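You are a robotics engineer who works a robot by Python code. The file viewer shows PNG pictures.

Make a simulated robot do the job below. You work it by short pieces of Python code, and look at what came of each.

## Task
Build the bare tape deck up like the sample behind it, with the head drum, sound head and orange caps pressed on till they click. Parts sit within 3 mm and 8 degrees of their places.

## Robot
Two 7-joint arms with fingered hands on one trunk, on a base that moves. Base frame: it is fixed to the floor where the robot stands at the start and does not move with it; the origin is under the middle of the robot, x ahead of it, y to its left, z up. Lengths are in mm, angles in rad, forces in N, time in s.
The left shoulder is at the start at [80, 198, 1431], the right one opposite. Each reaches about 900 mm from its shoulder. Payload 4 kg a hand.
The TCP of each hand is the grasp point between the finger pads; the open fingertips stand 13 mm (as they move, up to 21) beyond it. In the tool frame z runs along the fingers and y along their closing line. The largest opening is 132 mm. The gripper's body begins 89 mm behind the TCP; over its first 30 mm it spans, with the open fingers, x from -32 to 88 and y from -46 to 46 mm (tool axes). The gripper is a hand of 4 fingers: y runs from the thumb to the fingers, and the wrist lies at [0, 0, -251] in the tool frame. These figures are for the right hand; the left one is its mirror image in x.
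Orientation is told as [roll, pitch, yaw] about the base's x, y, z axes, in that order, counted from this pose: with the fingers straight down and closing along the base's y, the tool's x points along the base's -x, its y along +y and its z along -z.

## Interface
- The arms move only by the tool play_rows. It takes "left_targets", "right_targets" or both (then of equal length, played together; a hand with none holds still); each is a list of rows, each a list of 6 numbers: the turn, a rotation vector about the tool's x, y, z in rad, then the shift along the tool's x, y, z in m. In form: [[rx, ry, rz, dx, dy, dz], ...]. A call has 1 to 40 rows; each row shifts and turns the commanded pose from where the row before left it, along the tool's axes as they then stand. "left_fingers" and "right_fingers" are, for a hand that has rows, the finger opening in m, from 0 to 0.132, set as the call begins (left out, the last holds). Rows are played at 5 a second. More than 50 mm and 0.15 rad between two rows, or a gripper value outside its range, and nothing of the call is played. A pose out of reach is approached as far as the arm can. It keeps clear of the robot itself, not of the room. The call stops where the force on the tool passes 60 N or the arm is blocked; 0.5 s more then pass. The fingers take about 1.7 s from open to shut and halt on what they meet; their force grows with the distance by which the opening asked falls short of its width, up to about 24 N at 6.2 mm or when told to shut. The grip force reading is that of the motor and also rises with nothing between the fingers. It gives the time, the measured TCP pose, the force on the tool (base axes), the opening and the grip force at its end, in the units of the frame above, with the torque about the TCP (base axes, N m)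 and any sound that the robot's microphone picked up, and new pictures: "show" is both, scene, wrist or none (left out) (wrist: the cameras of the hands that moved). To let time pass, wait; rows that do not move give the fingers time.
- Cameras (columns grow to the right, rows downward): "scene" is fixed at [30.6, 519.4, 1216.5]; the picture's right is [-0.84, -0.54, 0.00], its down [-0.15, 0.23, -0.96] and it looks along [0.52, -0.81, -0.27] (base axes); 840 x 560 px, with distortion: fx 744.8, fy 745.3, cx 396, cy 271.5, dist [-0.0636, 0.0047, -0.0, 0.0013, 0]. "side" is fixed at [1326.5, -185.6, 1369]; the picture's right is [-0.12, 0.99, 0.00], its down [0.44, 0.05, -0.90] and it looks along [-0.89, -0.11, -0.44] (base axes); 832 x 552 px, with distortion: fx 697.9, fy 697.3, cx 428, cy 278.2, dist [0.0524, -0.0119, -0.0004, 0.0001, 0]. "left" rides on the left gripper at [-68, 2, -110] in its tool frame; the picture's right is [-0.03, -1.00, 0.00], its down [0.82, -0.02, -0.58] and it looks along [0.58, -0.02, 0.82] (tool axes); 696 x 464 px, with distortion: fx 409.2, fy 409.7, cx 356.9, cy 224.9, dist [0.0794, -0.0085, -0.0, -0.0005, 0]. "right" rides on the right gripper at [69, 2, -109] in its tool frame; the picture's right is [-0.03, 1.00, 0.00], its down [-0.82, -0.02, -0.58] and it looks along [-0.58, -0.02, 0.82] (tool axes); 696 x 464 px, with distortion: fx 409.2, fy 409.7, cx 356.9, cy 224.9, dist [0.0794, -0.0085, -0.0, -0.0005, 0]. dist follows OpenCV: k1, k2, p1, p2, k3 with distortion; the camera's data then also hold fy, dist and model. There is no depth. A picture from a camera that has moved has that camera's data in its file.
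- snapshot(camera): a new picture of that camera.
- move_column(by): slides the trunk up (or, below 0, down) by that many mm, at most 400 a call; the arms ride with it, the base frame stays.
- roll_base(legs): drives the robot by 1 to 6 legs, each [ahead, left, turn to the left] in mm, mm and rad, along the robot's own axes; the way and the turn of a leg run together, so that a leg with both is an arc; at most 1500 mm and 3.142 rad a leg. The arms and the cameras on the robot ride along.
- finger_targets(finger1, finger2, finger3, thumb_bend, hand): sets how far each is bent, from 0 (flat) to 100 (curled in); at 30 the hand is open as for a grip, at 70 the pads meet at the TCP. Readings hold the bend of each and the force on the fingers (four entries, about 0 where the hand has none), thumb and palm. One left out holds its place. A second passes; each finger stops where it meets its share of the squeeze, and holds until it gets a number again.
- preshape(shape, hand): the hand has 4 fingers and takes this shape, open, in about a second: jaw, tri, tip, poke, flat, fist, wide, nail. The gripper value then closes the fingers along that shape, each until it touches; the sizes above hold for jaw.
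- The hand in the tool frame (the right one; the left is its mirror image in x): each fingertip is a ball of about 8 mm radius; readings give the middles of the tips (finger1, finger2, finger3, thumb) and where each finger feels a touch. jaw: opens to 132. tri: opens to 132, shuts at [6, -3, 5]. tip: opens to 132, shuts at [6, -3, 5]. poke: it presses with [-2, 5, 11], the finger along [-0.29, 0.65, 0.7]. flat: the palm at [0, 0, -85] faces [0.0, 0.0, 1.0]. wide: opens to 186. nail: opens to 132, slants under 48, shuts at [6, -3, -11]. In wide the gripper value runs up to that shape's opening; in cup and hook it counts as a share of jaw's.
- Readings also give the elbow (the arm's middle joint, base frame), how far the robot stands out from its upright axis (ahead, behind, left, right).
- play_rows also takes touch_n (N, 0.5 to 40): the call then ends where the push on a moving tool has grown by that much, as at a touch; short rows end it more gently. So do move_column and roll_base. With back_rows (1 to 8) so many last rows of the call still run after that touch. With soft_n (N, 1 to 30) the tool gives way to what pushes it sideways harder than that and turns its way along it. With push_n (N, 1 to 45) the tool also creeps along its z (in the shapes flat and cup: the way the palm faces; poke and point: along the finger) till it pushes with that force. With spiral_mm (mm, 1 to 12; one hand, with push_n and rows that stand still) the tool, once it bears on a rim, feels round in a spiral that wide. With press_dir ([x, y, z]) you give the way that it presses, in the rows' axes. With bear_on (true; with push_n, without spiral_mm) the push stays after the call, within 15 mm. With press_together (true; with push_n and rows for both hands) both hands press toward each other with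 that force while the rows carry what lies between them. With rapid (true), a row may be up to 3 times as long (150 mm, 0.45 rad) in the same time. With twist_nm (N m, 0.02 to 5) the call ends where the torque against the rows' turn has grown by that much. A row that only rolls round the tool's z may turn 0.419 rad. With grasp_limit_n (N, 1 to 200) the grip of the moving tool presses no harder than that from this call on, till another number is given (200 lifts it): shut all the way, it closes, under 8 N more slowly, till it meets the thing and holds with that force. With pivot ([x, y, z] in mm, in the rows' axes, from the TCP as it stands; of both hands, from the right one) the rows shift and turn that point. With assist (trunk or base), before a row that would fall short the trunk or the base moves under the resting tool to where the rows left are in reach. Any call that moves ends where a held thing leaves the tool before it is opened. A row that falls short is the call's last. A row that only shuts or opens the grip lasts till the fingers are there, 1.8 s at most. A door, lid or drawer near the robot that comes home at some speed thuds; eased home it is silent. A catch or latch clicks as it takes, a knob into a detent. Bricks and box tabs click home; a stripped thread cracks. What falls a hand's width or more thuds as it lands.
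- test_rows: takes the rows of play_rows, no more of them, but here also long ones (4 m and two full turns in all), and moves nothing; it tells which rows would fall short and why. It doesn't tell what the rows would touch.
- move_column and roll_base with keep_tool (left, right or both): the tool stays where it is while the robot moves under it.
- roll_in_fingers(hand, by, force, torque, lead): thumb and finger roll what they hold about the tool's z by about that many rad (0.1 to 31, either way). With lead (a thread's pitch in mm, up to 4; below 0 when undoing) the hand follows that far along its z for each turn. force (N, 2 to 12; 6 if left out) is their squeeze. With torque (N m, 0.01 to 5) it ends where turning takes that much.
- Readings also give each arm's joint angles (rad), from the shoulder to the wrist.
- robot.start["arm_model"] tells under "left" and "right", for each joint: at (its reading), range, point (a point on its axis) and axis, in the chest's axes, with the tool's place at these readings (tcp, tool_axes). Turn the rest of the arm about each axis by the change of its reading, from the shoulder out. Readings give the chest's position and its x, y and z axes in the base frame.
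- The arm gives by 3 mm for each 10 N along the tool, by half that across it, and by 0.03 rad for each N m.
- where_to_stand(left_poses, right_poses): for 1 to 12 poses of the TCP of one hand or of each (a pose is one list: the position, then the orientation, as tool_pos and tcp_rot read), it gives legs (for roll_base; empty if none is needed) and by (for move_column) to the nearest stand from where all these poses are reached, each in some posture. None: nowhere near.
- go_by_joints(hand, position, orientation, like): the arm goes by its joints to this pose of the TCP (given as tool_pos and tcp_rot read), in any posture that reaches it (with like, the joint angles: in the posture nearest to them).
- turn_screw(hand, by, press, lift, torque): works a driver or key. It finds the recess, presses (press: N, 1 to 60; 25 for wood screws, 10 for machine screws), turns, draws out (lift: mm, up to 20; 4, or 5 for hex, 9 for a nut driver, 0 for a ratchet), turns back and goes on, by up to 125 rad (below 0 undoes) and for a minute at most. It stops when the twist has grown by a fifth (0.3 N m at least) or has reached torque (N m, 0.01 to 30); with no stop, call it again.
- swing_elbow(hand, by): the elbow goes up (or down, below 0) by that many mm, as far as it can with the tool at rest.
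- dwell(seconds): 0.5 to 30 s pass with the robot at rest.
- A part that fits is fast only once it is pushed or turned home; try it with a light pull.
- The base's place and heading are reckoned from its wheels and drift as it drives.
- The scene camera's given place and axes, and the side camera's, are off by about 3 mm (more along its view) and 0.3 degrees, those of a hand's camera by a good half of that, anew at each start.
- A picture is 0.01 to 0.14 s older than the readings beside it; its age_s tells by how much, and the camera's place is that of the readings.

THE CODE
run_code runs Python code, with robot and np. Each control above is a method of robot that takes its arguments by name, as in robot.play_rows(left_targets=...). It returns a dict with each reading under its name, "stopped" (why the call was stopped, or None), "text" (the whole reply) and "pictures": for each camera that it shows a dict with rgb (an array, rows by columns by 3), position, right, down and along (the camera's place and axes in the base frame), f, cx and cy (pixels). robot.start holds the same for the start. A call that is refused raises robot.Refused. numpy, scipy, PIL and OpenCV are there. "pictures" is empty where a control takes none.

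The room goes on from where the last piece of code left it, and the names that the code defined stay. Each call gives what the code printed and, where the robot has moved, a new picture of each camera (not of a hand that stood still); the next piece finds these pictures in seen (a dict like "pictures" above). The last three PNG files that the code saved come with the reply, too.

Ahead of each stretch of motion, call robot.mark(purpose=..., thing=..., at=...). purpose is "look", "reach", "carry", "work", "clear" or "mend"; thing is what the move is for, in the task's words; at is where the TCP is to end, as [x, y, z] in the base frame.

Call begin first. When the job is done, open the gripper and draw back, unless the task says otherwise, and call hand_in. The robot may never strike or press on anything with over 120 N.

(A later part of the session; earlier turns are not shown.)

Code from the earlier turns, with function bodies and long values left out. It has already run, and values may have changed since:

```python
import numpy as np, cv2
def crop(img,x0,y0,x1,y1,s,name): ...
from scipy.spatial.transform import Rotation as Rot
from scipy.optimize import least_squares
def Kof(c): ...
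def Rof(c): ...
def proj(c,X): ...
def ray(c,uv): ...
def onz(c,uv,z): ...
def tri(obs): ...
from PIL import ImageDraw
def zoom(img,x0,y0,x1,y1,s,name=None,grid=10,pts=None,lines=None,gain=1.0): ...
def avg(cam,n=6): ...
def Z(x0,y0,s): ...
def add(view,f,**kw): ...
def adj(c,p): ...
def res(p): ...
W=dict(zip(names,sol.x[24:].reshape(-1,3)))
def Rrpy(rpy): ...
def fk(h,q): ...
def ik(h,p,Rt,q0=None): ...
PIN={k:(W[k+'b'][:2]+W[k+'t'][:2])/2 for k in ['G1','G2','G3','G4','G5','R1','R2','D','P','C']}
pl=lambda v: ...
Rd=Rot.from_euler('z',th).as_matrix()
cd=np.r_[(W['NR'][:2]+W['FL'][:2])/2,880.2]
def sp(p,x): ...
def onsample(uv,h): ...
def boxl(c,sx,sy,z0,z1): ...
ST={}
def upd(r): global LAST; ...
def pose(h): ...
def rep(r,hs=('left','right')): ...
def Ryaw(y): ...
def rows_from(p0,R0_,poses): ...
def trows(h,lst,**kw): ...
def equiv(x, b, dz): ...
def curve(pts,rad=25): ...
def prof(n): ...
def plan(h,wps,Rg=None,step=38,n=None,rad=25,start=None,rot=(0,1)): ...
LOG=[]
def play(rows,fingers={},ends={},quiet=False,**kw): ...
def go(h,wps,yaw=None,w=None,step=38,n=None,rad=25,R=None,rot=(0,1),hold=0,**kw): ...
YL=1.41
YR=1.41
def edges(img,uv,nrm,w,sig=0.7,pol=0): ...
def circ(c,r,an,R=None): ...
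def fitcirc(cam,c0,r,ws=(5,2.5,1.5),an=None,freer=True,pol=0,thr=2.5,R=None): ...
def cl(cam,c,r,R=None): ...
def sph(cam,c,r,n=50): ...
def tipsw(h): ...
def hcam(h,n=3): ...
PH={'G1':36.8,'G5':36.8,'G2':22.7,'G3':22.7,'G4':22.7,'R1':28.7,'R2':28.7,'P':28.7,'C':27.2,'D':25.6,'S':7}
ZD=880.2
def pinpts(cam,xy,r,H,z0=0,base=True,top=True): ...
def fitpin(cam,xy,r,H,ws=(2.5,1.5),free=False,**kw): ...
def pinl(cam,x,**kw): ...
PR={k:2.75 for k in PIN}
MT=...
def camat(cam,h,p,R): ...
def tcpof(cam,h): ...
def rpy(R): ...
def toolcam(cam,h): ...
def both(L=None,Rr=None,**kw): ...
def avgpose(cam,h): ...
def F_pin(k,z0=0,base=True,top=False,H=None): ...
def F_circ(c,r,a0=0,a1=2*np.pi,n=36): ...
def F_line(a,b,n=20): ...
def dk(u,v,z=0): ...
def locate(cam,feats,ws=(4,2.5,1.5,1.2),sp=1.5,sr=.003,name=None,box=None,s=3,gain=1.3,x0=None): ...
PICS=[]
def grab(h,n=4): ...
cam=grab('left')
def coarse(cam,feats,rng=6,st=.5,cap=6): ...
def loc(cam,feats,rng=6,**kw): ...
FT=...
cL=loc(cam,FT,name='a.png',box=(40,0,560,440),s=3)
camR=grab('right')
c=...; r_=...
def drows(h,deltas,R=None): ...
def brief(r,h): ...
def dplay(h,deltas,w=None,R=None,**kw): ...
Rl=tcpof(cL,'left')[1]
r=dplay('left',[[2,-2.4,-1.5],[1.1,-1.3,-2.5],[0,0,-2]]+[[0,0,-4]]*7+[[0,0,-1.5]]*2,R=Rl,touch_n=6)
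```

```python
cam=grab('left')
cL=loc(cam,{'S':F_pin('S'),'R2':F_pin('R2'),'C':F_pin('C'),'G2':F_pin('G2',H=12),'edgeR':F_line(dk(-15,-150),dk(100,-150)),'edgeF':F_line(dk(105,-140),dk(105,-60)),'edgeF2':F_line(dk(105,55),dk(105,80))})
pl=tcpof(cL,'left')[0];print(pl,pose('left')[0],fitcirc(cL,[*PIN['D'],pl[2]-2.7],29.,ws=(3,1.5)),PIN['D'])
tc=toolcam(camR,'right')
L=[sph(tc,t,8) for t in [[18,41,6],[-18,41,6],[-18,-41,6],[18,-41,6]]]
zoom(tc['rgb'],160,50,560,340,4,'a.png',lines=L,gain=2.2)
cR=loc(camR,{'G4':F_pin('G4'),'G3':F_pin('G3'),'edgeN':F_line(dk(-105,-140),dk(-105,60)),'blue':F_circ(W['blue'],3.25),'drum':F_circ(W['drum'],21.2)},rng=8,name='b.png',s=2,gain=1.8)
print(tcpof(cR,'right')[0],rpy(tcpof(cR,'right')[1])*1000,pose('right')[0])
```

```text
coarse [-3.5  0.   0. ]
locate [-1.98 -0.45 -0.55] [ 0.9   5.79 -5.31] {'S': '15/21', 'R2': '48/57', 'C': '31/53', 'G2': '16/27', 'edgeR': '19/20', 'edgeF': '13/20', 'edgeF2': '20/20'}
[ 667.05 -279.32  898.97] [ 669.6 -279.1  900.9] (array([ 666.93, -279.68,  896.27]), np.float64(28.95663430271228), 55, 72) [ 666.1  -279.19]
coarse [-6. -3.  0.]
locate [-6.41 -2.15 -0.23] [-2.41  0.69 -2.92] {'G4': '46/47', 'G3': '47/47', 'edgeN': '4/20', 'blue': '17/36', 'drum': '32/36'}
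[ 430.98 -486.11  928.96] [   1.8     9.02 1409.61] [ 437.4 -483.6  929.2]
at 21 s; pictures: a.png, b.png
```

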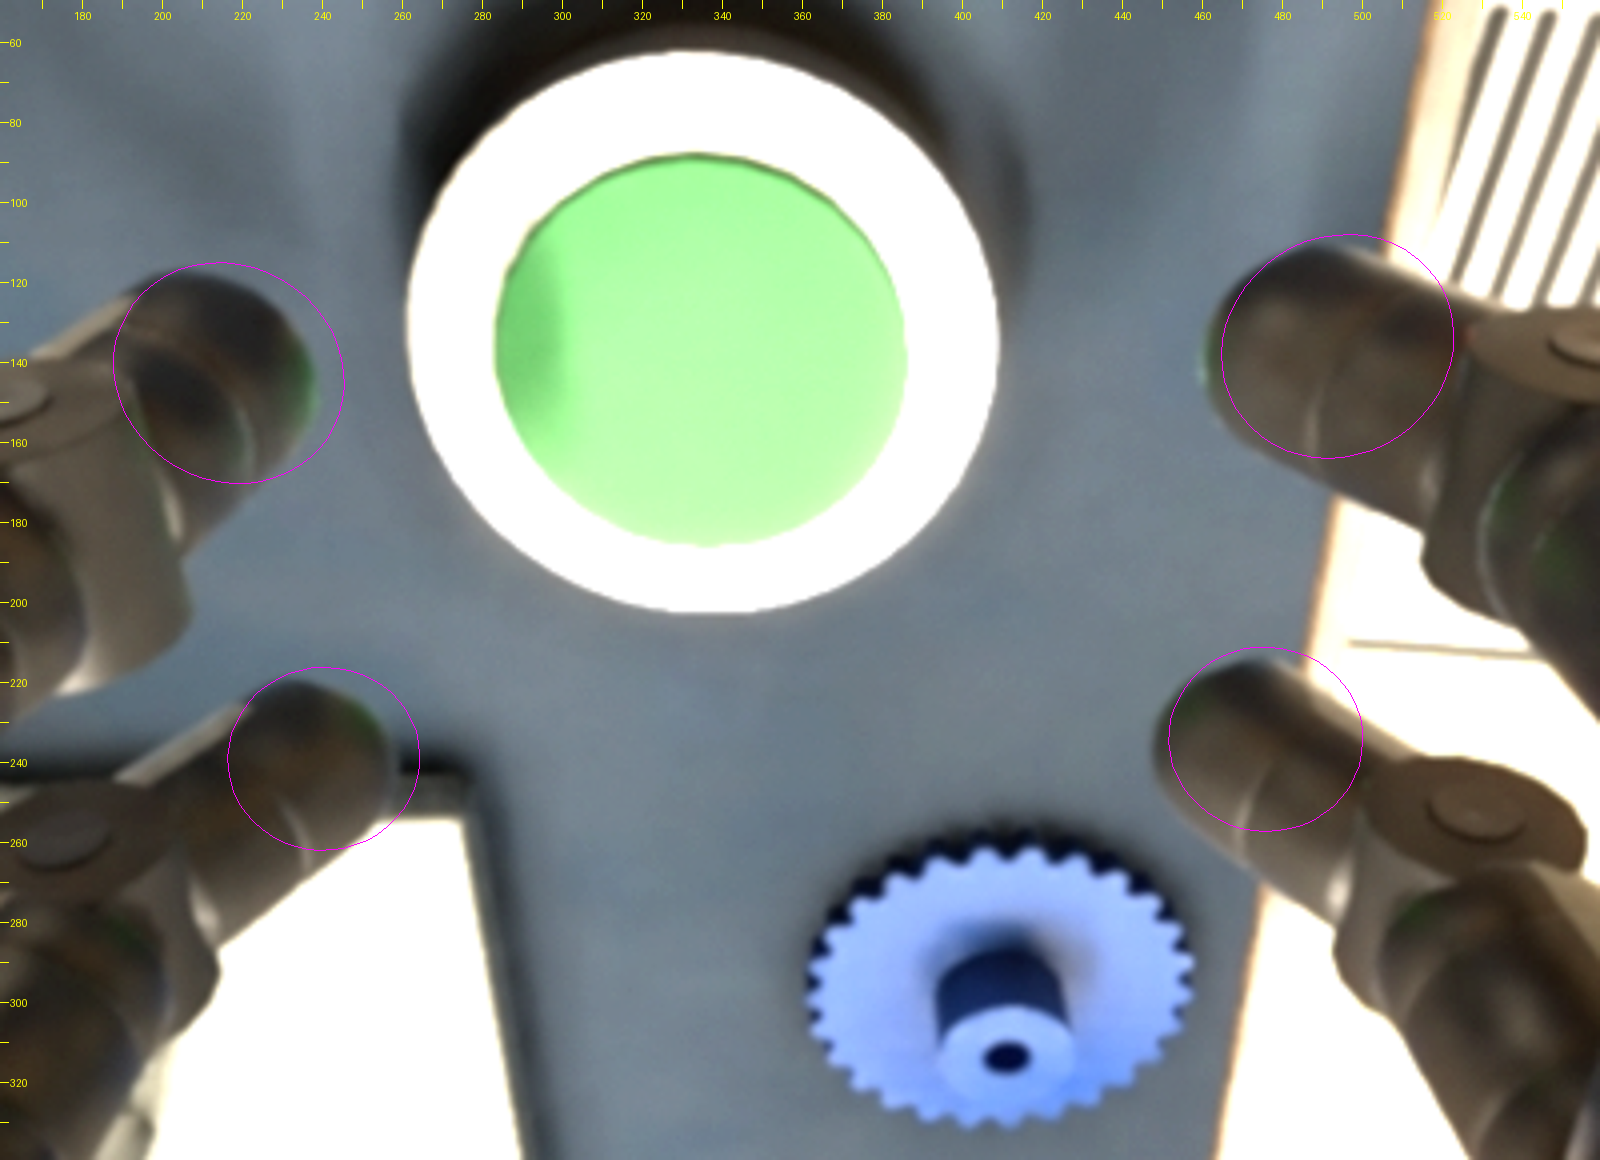

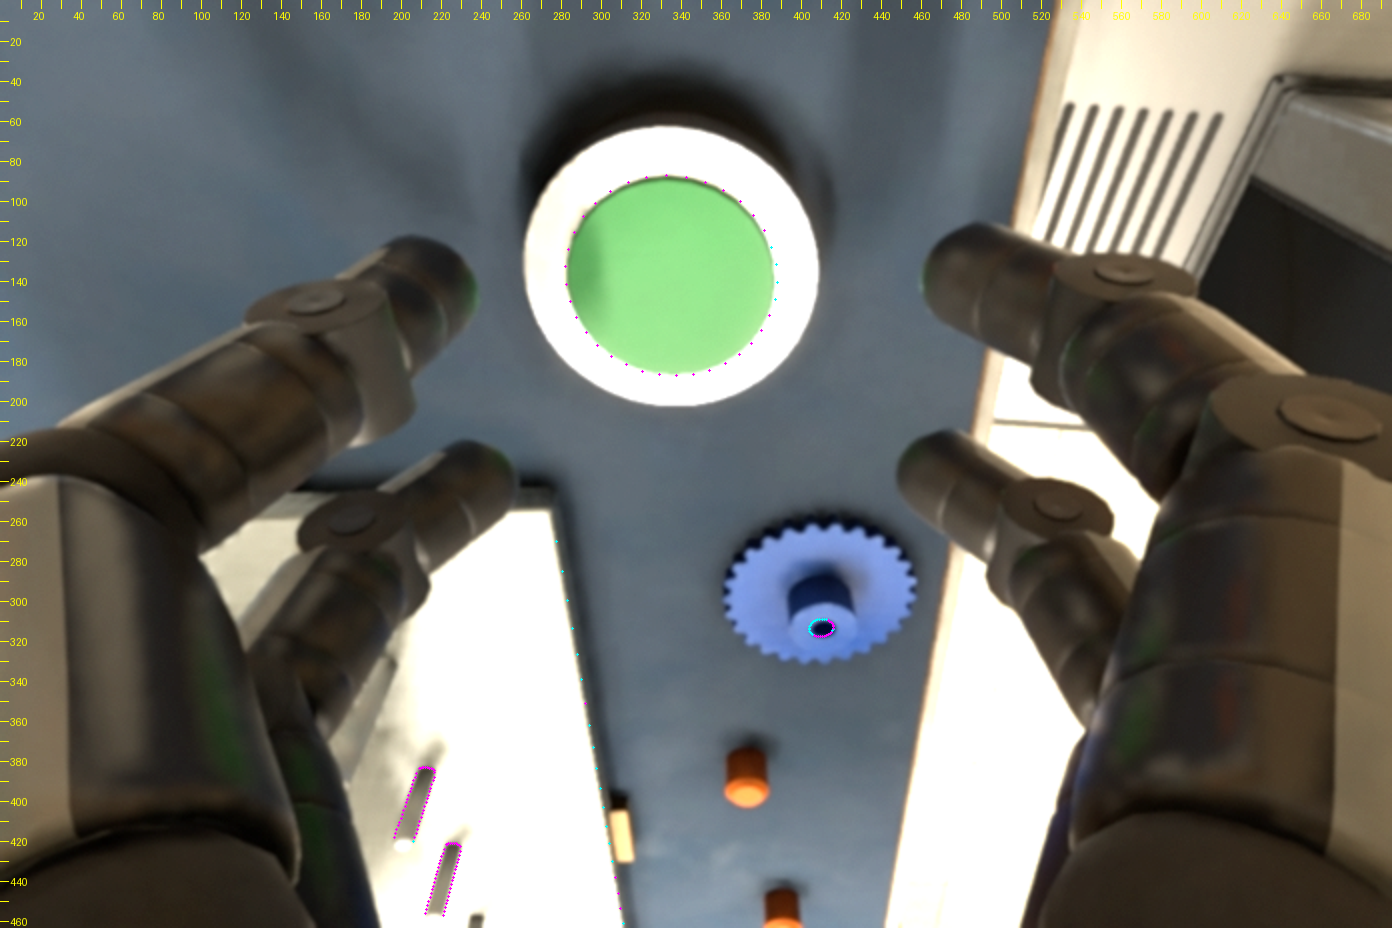

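```python
MT['right']=(np.array([69.6,3.7,-108.5]),MT['right'][1])
pr,Rr=tcpof(cR,'right');print(pr)
dR=np.r_[W['drum'][:2]-pr[:2],888-pr[2]];p0=pose('right')[0];print(dR)
pl0=pose('left')[0]
robot.mark(purpose='clear',thing='brass drum base',at=[625,-64,940])
r=both(dict(wps=[pl0+[0,0,42],[625.5,-64,940]],yaw=YL,w=62,wait=2),dict(wps=[p0+dR*[1,1,.4],p0+dR],yaw=YR,step=14))
robot.mark(purpose='reach',thing='head drum',at=[444,-486,885])
r=dplay('right',[[0,0,-1.5]]*4,touch_n=3)
r=dplay('right',[[0,0,0]],w=0)
```

```text
[ 432.82 -485.4   929.45]
[  6.26  -3.08 -41.45]
t 24.0 stopped None
left tool_pos=[624.8, -63.6, 939.1] tcp_rot=[-0.003, 0.007, 1.409] contact_force=[0.1, -0.4, 0.4] ft_torque=[0.0, 0.01, 0.0] width=62.3 grasp_force=0.1 finger forces=[0.1, 0.0, 0.0, 0.0, 0.0, 0.1] fingertips=[[-18.6, 39.1, 5.0], [18.8, 39.3, 5.2], [17.4, -39.1, 5.8], [-17.9, -38.5, 4.6]] joint angles=[0.155, 0.298, -0.044, 1.674, 2.171, 2.491, -1.018]
right tool_pos=[444.6, -485.9, 887.5] tcp_rot=[0.0, -0.003, 1.412] contact_force=[0.3, -0.2, 0.5] ft_torque=[0.02, -0.01, 0.0] width=66.7 grasp_force=0.0 finger forces=[0.1, 0.1, 0.0, 0.0, 0.0, 0.0] fingertips=[[17.8, 41.2, 6.1], [-17.5, 40.9, 5.5], [-18.6, -41.1, 5.3], [17.8, -40.8, 5.2]] joint angles=[-0.012, -0.265, 0.661, 1.326, 2.409, 2.131, -0.84]
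  >> left joints allow a turn about the tool's z of [1.92, -4.014]
  >> right joints allow a turn about the tool's z of [3.84, -2.269]
  err left [-0.7  0.4 -0.9]
  err right [ 0.94  0.78 -0.25]
t 25.1 stopped: stopped in row 3 (right hand): the force on the tool changed by as much as was asked; the commanded pose now lies on the row's line, as far along as the tool got tool_pos=[444.3, -485.8, 887.2] contact_force=[0.5, 0.0, -0.7] ft_torque=[-0.03, 0.01, -0.01] width=66.7 grasp_force=0.0 finger forces=[0.1, 0.0, 0.0, 0.0, 0.1, 0.1]
  >> stopped in row 3 (right hand) the force on the tool changed by as much as was asked; the commanded pose now lies on the row's line, as far along as the tool got
t 26.6 stopped: None tool_pos=[442.7, -485.5, 888.0] contact_force=[1.1, 0.6, -0.7] ft_torque=[-0.02, 0.04, 0.01] width=40.2 grasp_force=24.3 finger forces=[15.8, 15.9, 14.7, 0.1, 16.0, 0.0]
  >> right_mean force [0.18, -0.16, 0.14]
  >> right_touch [[15.4, 24.7, 4.6], [-15.8, 24.7, 6.0], [-15.5, -23.1, 5.3], [16.0, -22.9, 4.6]]
at 27 s; pictures: scene, right, left, side
```

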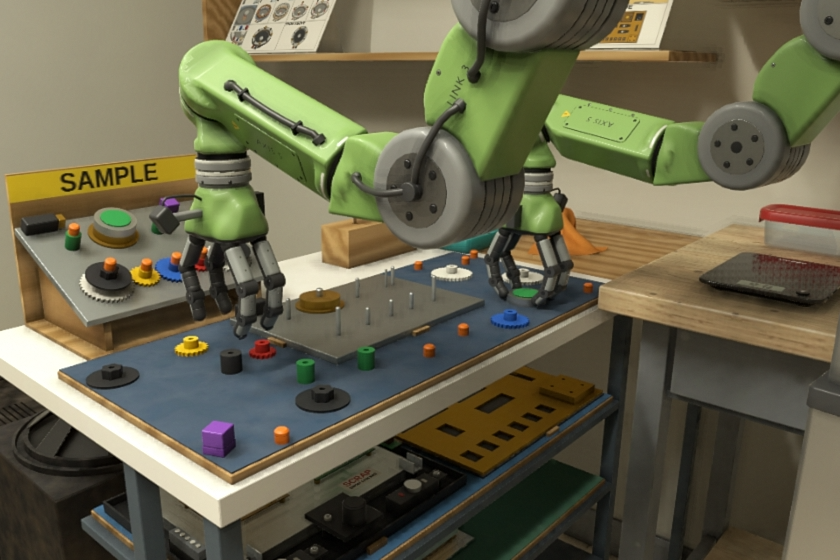

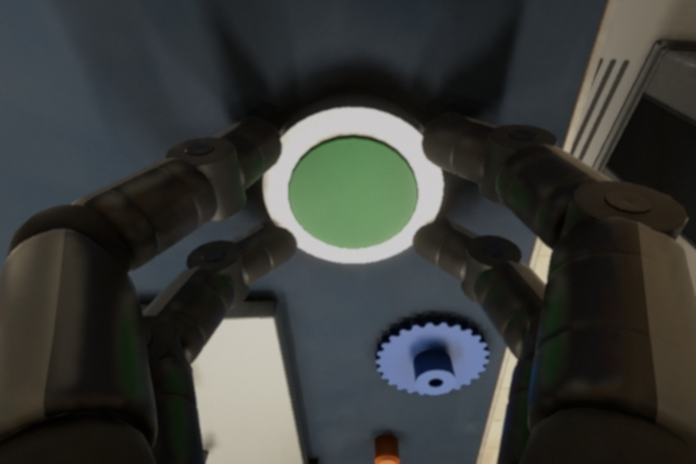

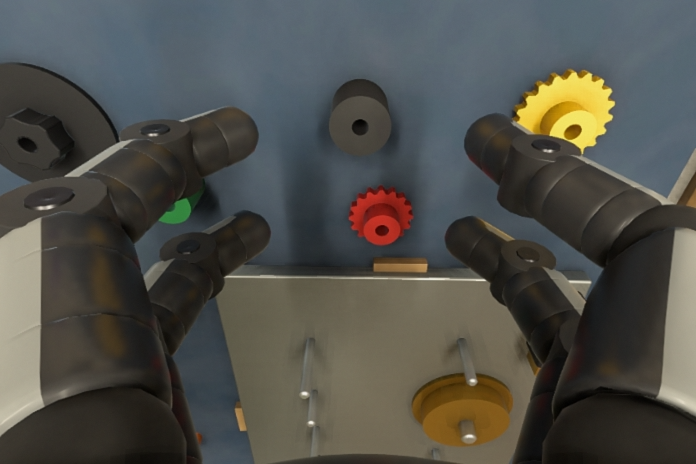

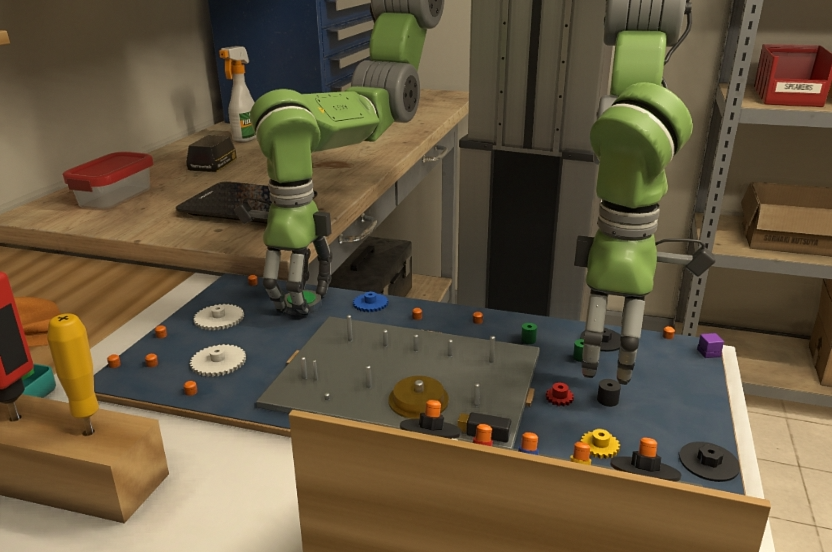

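```python
print(LOG[-2])
cam=grab('right');tc=toolcam(cam,'right')
for z in (2,3,4,5,6):
    print(z,fitcirc(tc,onz(tc,(353,191),z),29.4,ws=(5,2.5,1.5)),fitcirc(tc,onz(tc,(353,191),z-1),21.2,ws=(4,1.5)))
print('hover',[fitcirc(cR,[*W['drum'][:2],z],29.4,ws=(3,1.5)) for z in (881.6,882.6,883.6)])
cR2=loc(cam,{'edgeN':F_line(dk(-104.5,-140),dk(-104.5,0)),'blue':F_circ(W['blue'],3.0),'bluehub':F_circ(W['blue'],9.05),'edgeR':F_line(dk(-100,-150),dk(-70,-150))},rng=8,name='b.png',s=3,gain=1.8,box=(150,60,600,464))
print(tcpof(cR2,'right')[0],pose('right')[0])
```

```text
time_s: 25.1
left_tool_pos: [625.0, -63.9, 939.1]
left_tcp_rot: [-0.003, 0.007, 1.409]
left_contact_force: [0.6, 0.2, -0.5]
left_ft_torque: [-0.02, 0.06, 0.02]
left_width: 62.3
left_grasp_force: 0.0
left_shape: jaw
left_bend: [51.0, 52.0, 51.0, 50.0]
left_finger forces: [0.0, 0.0, 0.0, 0.1, 0.0, 0.1]
left_fingertips: [[-18.6, 39.1, 5.0], [18.8, 39.3, 5.2], [17.4, -39.1, 5.8], [-17.9, -38.5, 4.6]]
left_joint angles: [0.155, 0.298, -0.044, 1.674, 2.171, 2.491, -1.018]
left_elbow: [328.2, -25.5, 1117.8]
right_tool_pos: [444.3, -485.8, 887.2]
right_tcp_rot: [0.0, -0.003, 1.412]
right_contact_force: [0.5, 0.0, -0.7]
right_ft_torque: [-0.03, 0.01, -0.01]
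right_width: 66.7
right_grasp_force: 0.0
right_shape: jaw
right_bend: [50.0, 50.0, 50.0, 50.0]
right_finger forces: [0.1, 0.0, 0.0, 0.0, 0.1, 0.1]
right_fingertips: [[17.9, 41.0, 5.1], [-17.5, 40.9, 5.5], [-17.4, -40.9, 6.8], [17.8, -40.8, 5.2]]
right_joint angles: [-0.012, -0.267, 0.661, 1.328, 2.407, 2.133, -0.84]
right_elbow: [143.5, -403.7, 1128.0]
right joints allow a turn about the tool's z of: [3.84, -2.269]
trunk travel left (down, up): [-843.0, -3.0]
robot x, y, heading: [68.2, -179.1, -0.277]
stands out: [575.0, 275.0, 358.0, 288.0]
chest position: [72.7, -180.8, 1432.3]
chest axes: [[0.962, -0.2731, -0.0023], [0.2731, 0.962, 0.0], [0.0022, -0.0006, 1.0]]
stopped in row 3 (right hand): the force on the tool changed by as much as was asked; the commanded pose now lies on the row's line, as far along as the tool got
2 (array([3.99, 0.58, 2.  ]), np.float64(29.290944806537553), 27, 72) (array([2.5, 0.6, 1. ]), np.float64(20.266198058520757), 46, 72)
3 (array([3.39, 0.55, 3.  ]), np.float64(29.553479465087964), 28, 72) (array([1.95, 0.57, 2.  ]), np.float64(20.486729489184675), 50, 72)
4 (array([1.56, 0.56, 4.  ]), np.float64(28.6939306137584), 53, 72) (array([1.34, 0.54, 3.  ]), np.float64(20.672059756880675), 50, 72)
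5 (array([0.96, 0.53, 5.  ]), np.float64(28.948974327836755), 53, 72) (array([0.69, 0.51, 4.  ]), np.float64(20.83876020646826), 49, 72)
6 (array([0.35, 0.5 , 6.  ]), np.float64(29.20405309912737), 53, 72) (array([0.14, 0.47, 5.  ]), np.float64(21.055100282607395), 51, 72)
hover [(array([ 439.29, -488.06,  881.6 ]), np.float64(29.578123754593847), 72, 72), (array([ 439.15, -488.47,  882.6 ]), np.float64(29.389700626841435), 72, 72), (array([ 439.02, -488.89,  883.6 ]), np.float64(29.201266484120108), 72, 72)]
coarse [-4.5 -3.   0. ]
locate [-4.6  -1.56 -0.81] [-1.07 -1.09 -0.7 ] {'edgeN': '15/20', 'blue': '36/36', 'bluehub': '26/36', 'edgeR': '12/20'}
[ 439.47 -486.26  887.9 ] [ 442.7 -485.5  888. ]
at 27 s; pictures: b.png
```

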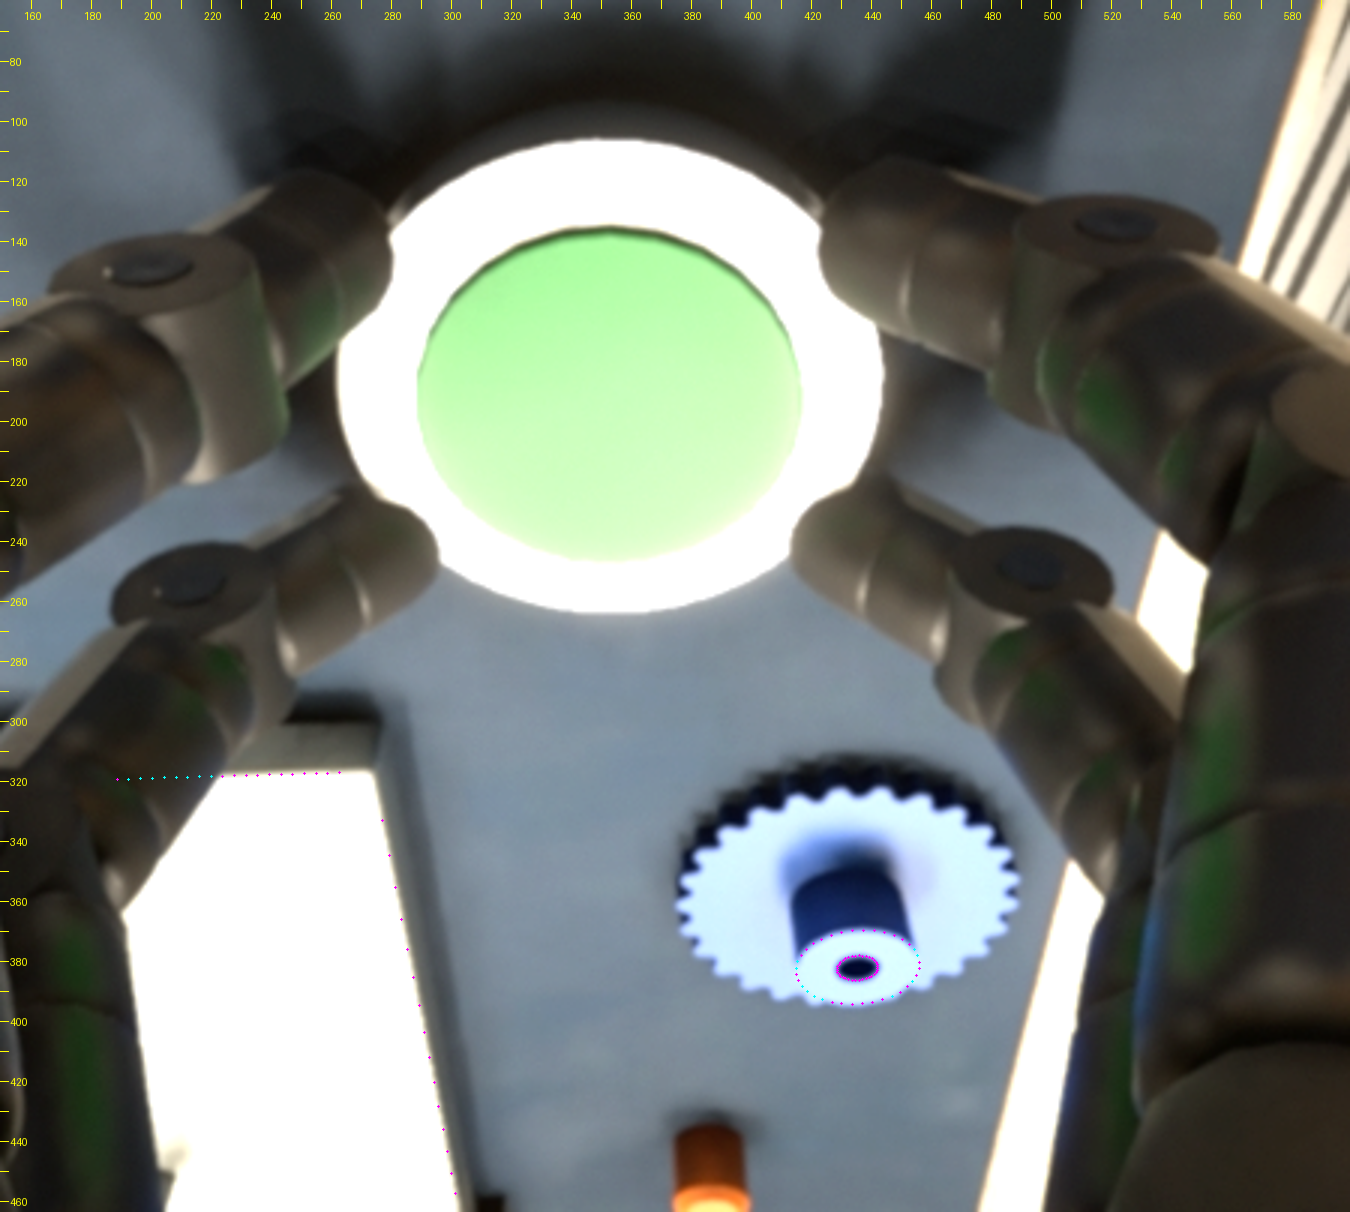

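```python
robot.mark(purpose='carry',thing='head drum',at=[669.5,-278,932])
p0=pose('right')[0]
r=go('right',[p0+[0,0,58],[650,-296,946],[669.5,-278,932]],YR,step=30,rad=22)
cam=grab('right');tc=toolcam(cam,'right')
for z in (5,6):
    print(z,fitcirc(tc,onz(tc,(353,191),z),29.,ws=(3,2,1.5)),fitcirc(tc,onz(tc,(353,191),z-1),21,ws=(4,1.5)))
```

```text
t 31.1 stopped None
right tool_pos=[671.6, -278.4, 934.3] tcp_rot=[0.0, -0.001, 1.412] contact_force=[-1.1, 0.6, -0.5] ft_torque=[0.0, -0.05, -0.03] width=40.2 grasp_force=24.7 finger forces=[23.1, 23.9, 21.3, 0.0, 24.3, 0.1] fingertips=[[18.1, 29.3, 4.7], [-17.9, 28.2, 4.6], [-18.3, -26.6, 4.5], [19.8, -26.8, 5.5]] joint angles=[-0.469, 0.881, 0.068, 0.508, 2.602, 1.749, -0.187]
  >> right_touch [[16.2, 24.4, 4.8], [-16.3, 23.6, 5.7], [-15.8, -21.6, 4.8], [17.2, -23.0, 5.0]]
  >> right joints allow a turn about the tool's z of [3.142, -2.793]
  err right [ 2.1 -0.4  2.3]
5 (array([0.91, 0.77, 5.  ]), np.float64(28.96576363765309), 42, 72) (array([0.62, 0.72, 4.  ]), np.float64(20.918477507598375), 49, 72)
6 (array([0.3 , 0.75, 6.  ]), np.float64(29.220719399568637), 42, 72) (array([0.03, 0.7 , 5.  ]), np.float64(21.117169769175938), 52, 72)
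at 31 s; pictures: scene, right, side
```

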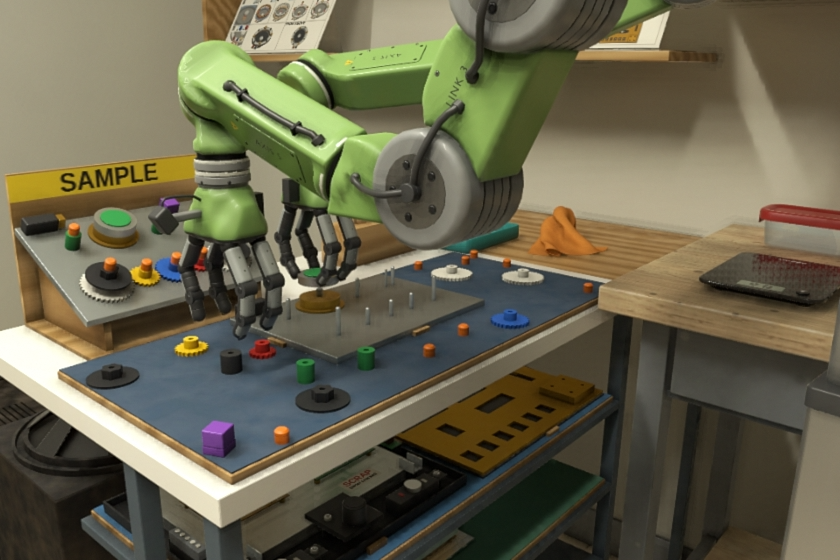

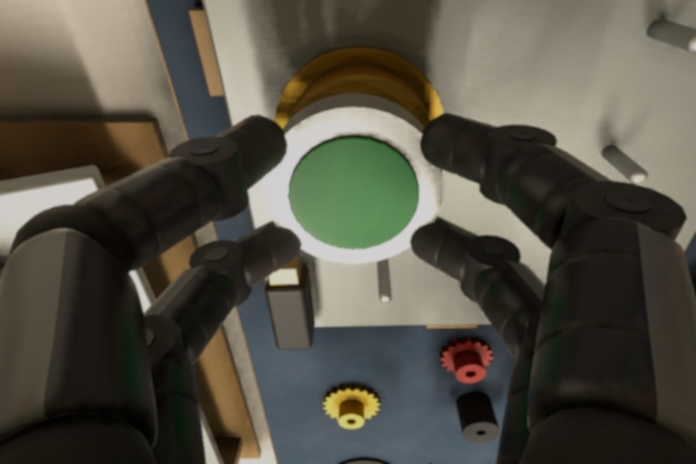

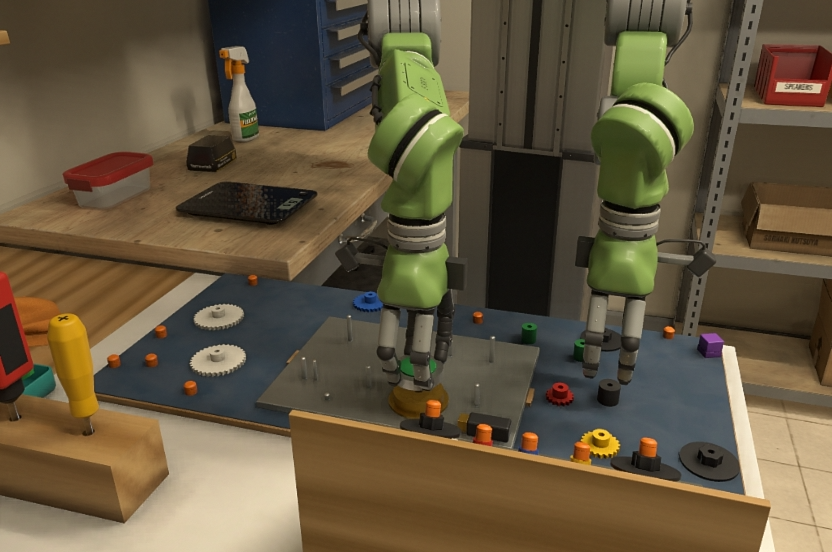

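```python
cR=loc(cam,{'G2':F_pin('G2'),'G3':F_pin('G3'),'R1':F_pin('R1',z0=3,base=False),'edgeL':F_line(dk(75,149.7),dk(-35,149.7)),'edgeF':F_line(dk(105,-25),dk(105,25)),'red':F_circ(W['red'],3.0),'yellow':F_circ(W['yellow'],3.0),'black':F_circ(W['black'],3.0)},rng=7,name='b.png',s=3,gain=1.5,box=(180,0,696,464))
pr,Rr=tcpof(cR,'right');print(pr,rpy(Rr)*1000,pose('right')[0])
print('flange',fitcirc(cR,[*PIN['D'],ZD+3.2],35.1,ws=(3,1.5),an=np.linspace(-2.9,-.6,40),freer=False),PIN['D'])
print('drum',pr+Rr@[.55,.75,5.5])
```

```text
coarse [-3.  -1.5  0. ]
locate [-2.76 -1.33 -0.97] [1.28 0.88 1.63] {'G2': '28/47', 'G3': '19/47', 'R1': '40/40', 'edgeL': '16/20', 'edgeF': '16/20', 'red': '36/36', 'yellow': '33/36', 'black': '28/36'}
[ 669.32 -279.53  933.73] [   1.24   -1.23 1413.89] [ 671.6 -278.4  934.3]
flange (array([ 666.55, -279.25,  883.4 ]), 35.1, 36, 40) [ 666.1  -279.19]
drum [ 668.49 -279.95  928.23]
at 31 s; pictures: b.png
```

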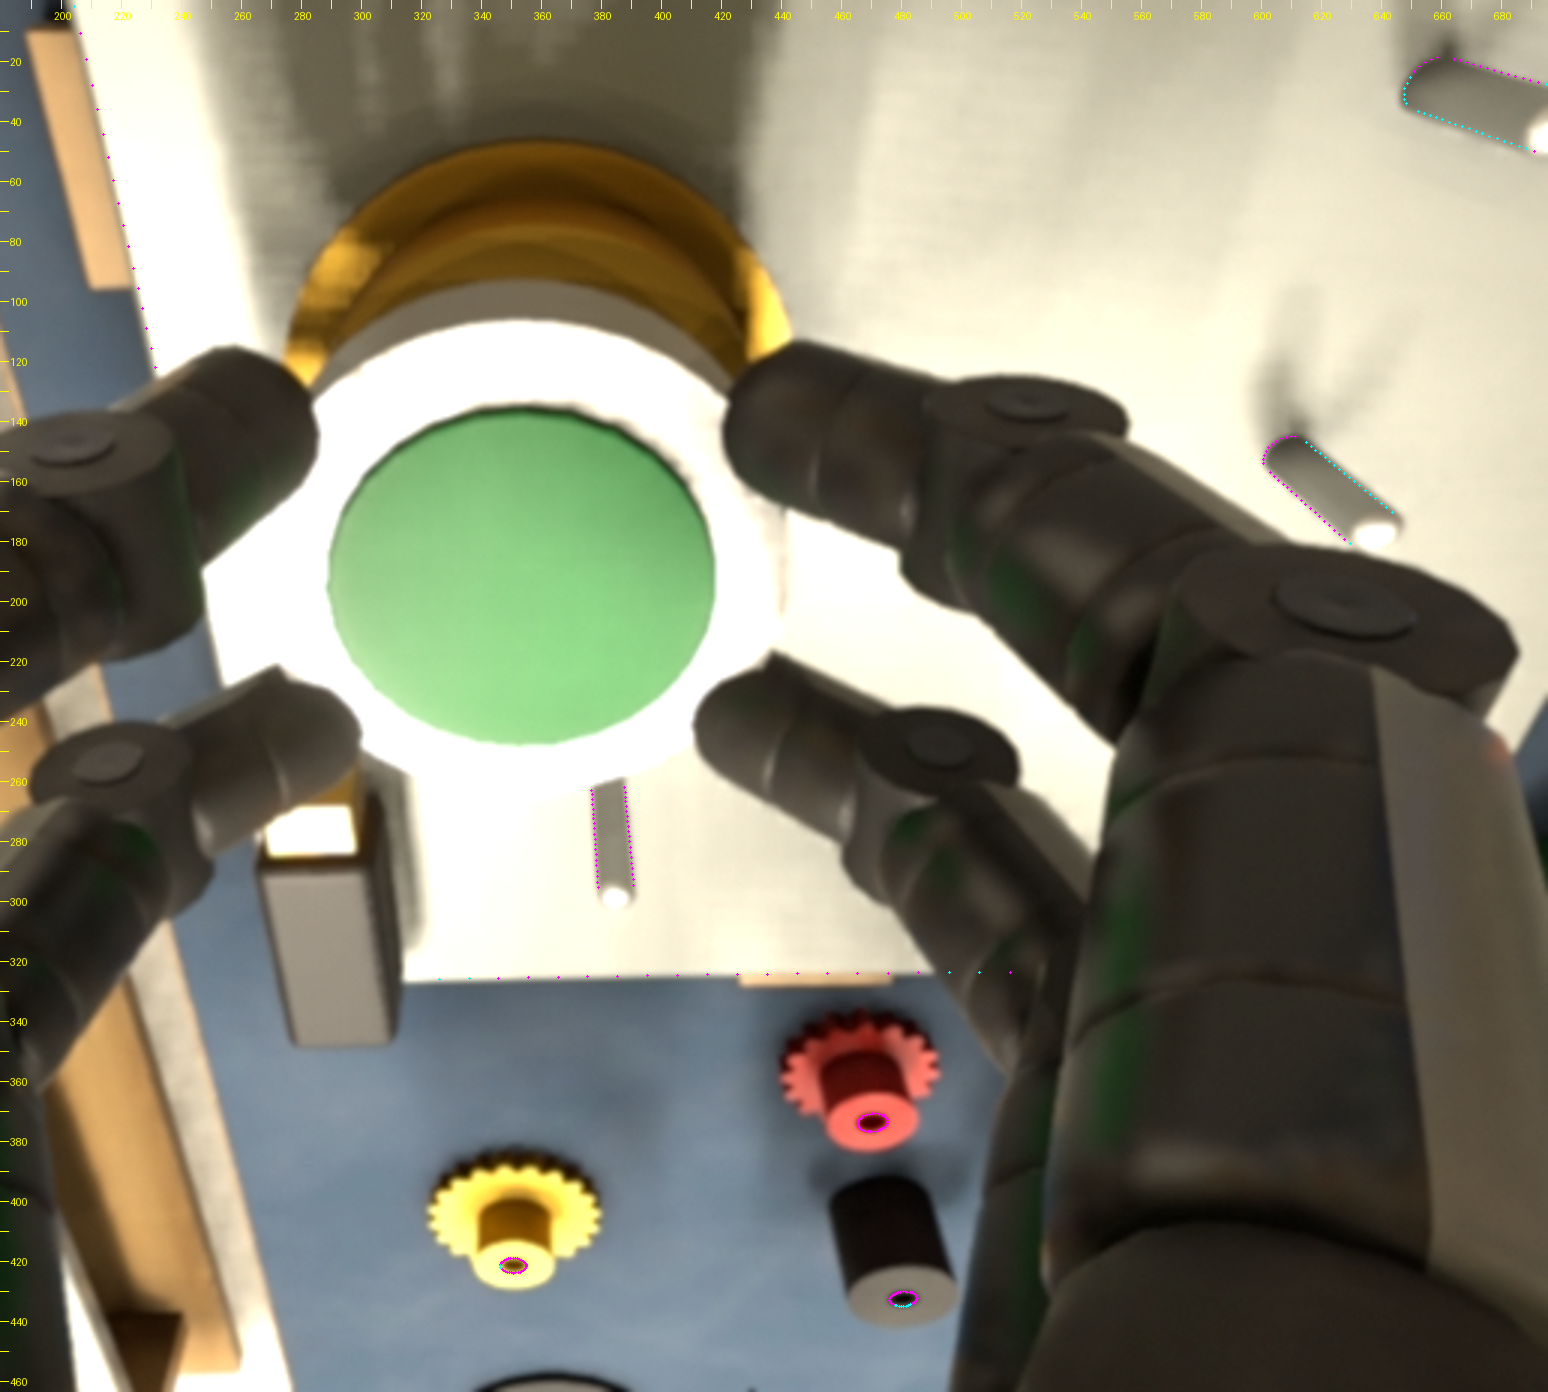

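```python
PIN['D']=np.array([666.35,-279.25])
robot.mark(purpose='carry',thing='head drum',at=[669.4,-277.7,914])
r=dplay('right',[[-1.4,.5,-2],[-.75,.2,-3],[0,0,-3]]+[[0,0,-2.5]]*6,R=Rr,touch_n=6)
```

```text
t 33.7 stopped: stopped in row 9 (right hand): the force on the tool changed by as much as was asked; the commanded pose now lies on the row's line, as far along as the tool got tool_pos=[669.1, -277.6, 914.2] contact_force=[3.4, 0.7, -3.3] ft_torque=[-0.04, 0.01, -0.05] width=40.0 grasp_force=24.3 finger forces=[23.0, 24.7, 24.4, 0.0, 27.3, 0.0]
  >> right_touch [[16.0, 25.0, 4.4], [-16.9, 24.3, 5.5], [-15.6, -23.2, 4.9], [16.1, -23.1, 4.2]]
  >> heard snap
  >> stopped in row 9 (right hand) the force on the tool changed by as much as was asked; the commanded pose now lies on the row's line, as far along as the tool got
at 34 s; pictures: scene, right, side
```

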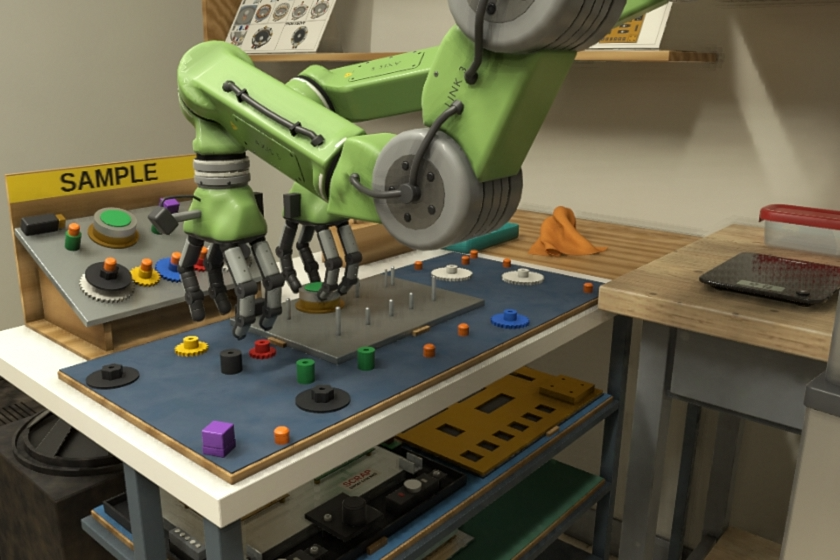

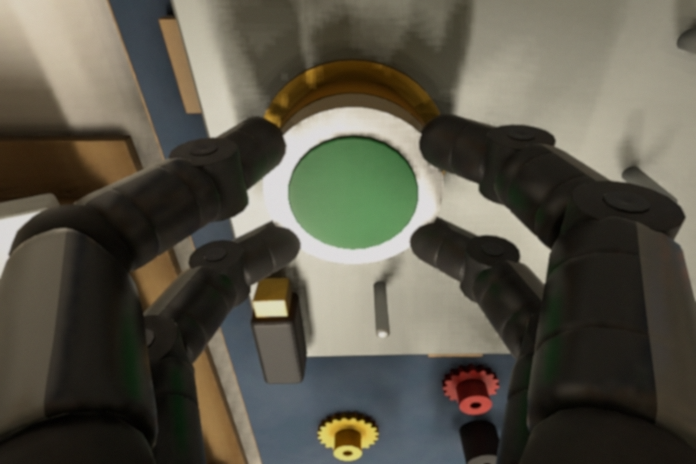

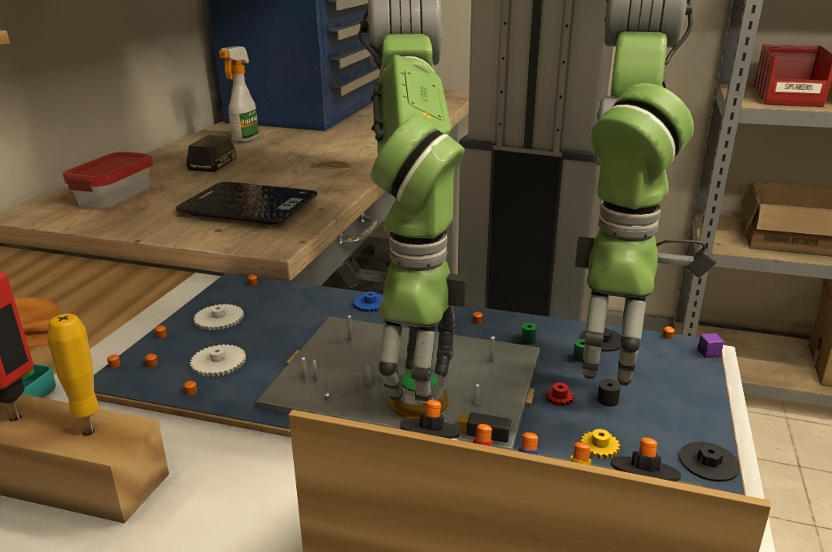

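```python
robot.mark(purpose='work',thing='head drum',at=[669.1,-277.6,915])
r=dplay('right',[[0,0,1.0],[0,0,0],[0,0,0]],R=Rr)
```

```text
t 34.8 stopped: None tool_pos=[668.9, -277.6, 914.4] contact_force=[3.8, 0.6, -6.6] ft_torque=[0.0, -0.03, -0.06] width=40.0 grasp_force=23.5 finger forces=[23.3, 24.5, 25.5, 0.1, 26.9, 0.0]
  >> right_mean force [3.77, 0.7, -7.21]
  >> right_touch [[15.5, 24.8, 4.7], [-16.4, 24.2, 5.0], [-15.7, -22.6, 4.8], [15.7, -22.6, 5.5]]
at 35 s; pictures: scene, side
```

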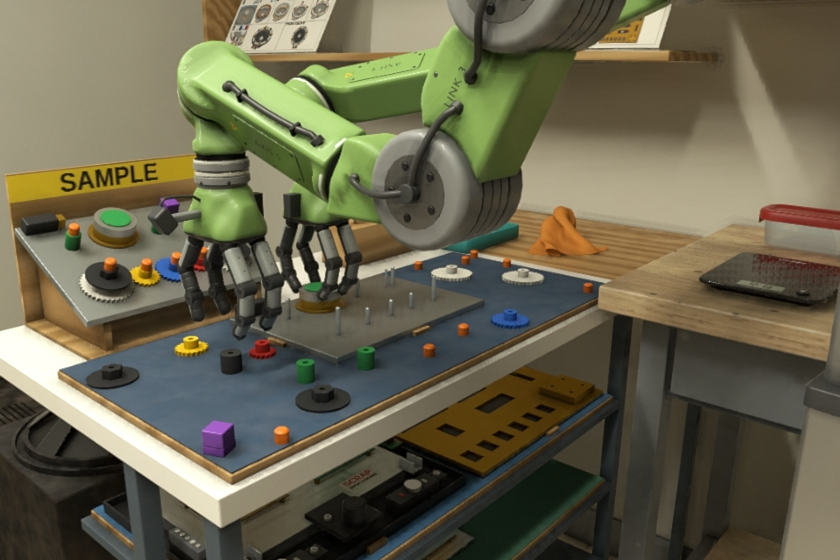

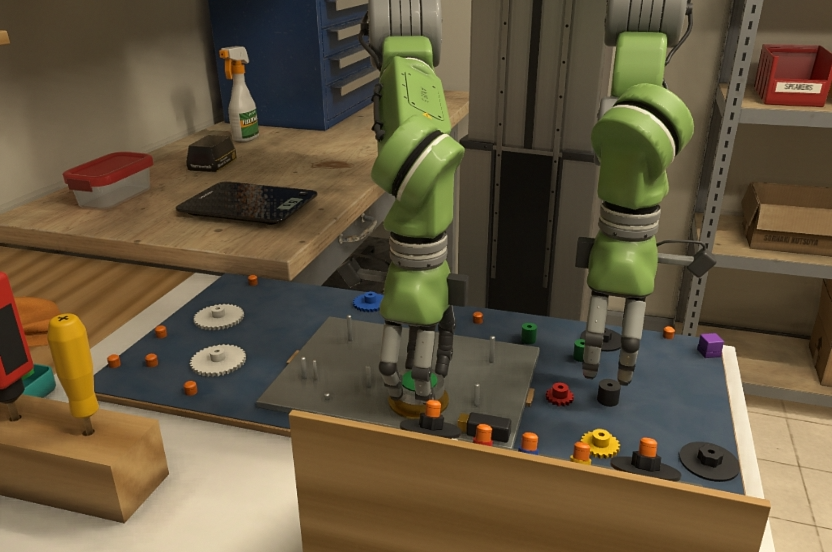

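```python
robot.mark(purpose='clear',thing='head drum',at=[494,-599,938])
p0=pose('right')[0]
r=both(None,dict(wps=[p0+[0,0,32],[494,-599,938]],yaw=YR,w=62,wait=2,rad=18))
robot.mark(purpose='reach',thing='black pinch roller and white gear',at=[625,-64,939])
r=upd(robot.move_column(by=-58,keep_tool='both'));rep(r);print(ST['trunk travel left (down, up)'])
r=upd(robot.preshape(shape='tip',hand='left'));r=upd(robot.preshape(shape='tip',hand='right'));rep(r);print(ST['left_bend'])
```

```text
t 40.9 stopped None
right tool_pos=[490.5, -599.3, 940.4] tcp_rot=[0.001, 0.0, 1.404] contact_force=[0.1, -0.8, -0.4] ft_torque=[0.0, 0.02, 0.02] width=62.7 grasp_force=0.1 finger forces=[0.0, 0.0, 0.0, 0.0, 0.1, 0.1] fingertips=[[17.9, 39.3, 5.4], [-18.0, 38.8, 4.9], [-17.8, -38.3, 4.6], [17.5, -38.6, 4.9]] joint angles=[0.204, 0.024, 0.696, 1.07, 2.337, 2.244, -1.117]
  >> right joints allow a turn about the tool's z of [4.189, -1.92]
  err right [-3.5 -0.3  2.4]
t 43.9 stopped None
left tool_pos=[624.7, -64.4, 945.0] tcp_rot=[-0.003, 0.005, 1.408] contact_force=[0.0, -0.5, -0.6] ft_torque=[0.04, -0.04, -0.01] width=62.3 grasp_force=0.1 finger forces=[0.1, 0.1, 0.0, 0.1, 0.0, 0.0] fingertips=[[-18.6, 39.1, 5.0], [18.8, 39.3, 5.2], [17.4, -39.1, 5.8], [-17.9, -38.5, 4.6]] joint angles=[0.157, 0.316, 0.005, 1.749, 1.831, 2.883, -1.356]
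right tool_pos=[492.2, -598.8, 939.0] tcp_rot=[0.001, 0.0, 1.404] contact_force=[0.2, -0.4, -1.4] ft_torque=[-0.01, -0.01, 0.03] width=62.7 grasp_force=0.1 finger forces=[0.0, 0.0, 0.0, 0.0, 0.1, 0.1] fingertips=[[17.9, 39.3, 5.4], [-18.0, 38.8, 4.9], [-17.8, -38.3, 4.6], [17.5, -38.6, 4.9]] joint angles=[0.204, 0.016, 0.764, 1.114, 2.21, 2.429, -1.244]
  >> right hand out of reach, approached as far as the arm can row 1
[-800.0, 40.0]
t 45.7 stopped None
left tool_pos=[624.6, -64.3, 945.0] tcp_rot=[-0.003, 0.005, 1.408] contact_force=[-0.4, 0.4, -0.2] ft_torque=[0.02, 0.01, 0.01] width=131.7 grasp_force=0.1 finger forces=[0.0, 0.0, 0.0, 0.1, 0.2, 0.0] fingertips=[[-18.1, 73.5, 5.1], [18.2, 73.4, 5.3], [17.7, -74.1, 4.6], [-17.4, -75.1, 5.7]] joint angles=[0.157, 0.316, 0.005, 1.749, 1.831, 2.883, -1.356]
right tool_pos=[492.2, -598.8, 939.0] tcp_rot=[0.001, 0.0, 1.404] contact_force=[-0.3, 0.8, 0.0] ft_torque=[-0.04, -0.01, -0.05] width=128.6 grasp_force=0.0 finger forces=[0.0, 0.0, 0.0, 0.1, 0.0, 0.1] fingertips=[[18.4, 73.1, 5.2], [-17.7, 73.1, 4.9], [-18.6, -73.0, 5.9], [18.0, -74.0, 6.2]] joint angles=[0.204, 0.016, 0.764, 1.115, 2.21, 2.429, -1.243]
[30.0, 30.0, 30.0, 30.0]
at 46 s; pictures: scene, right, left, side
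```

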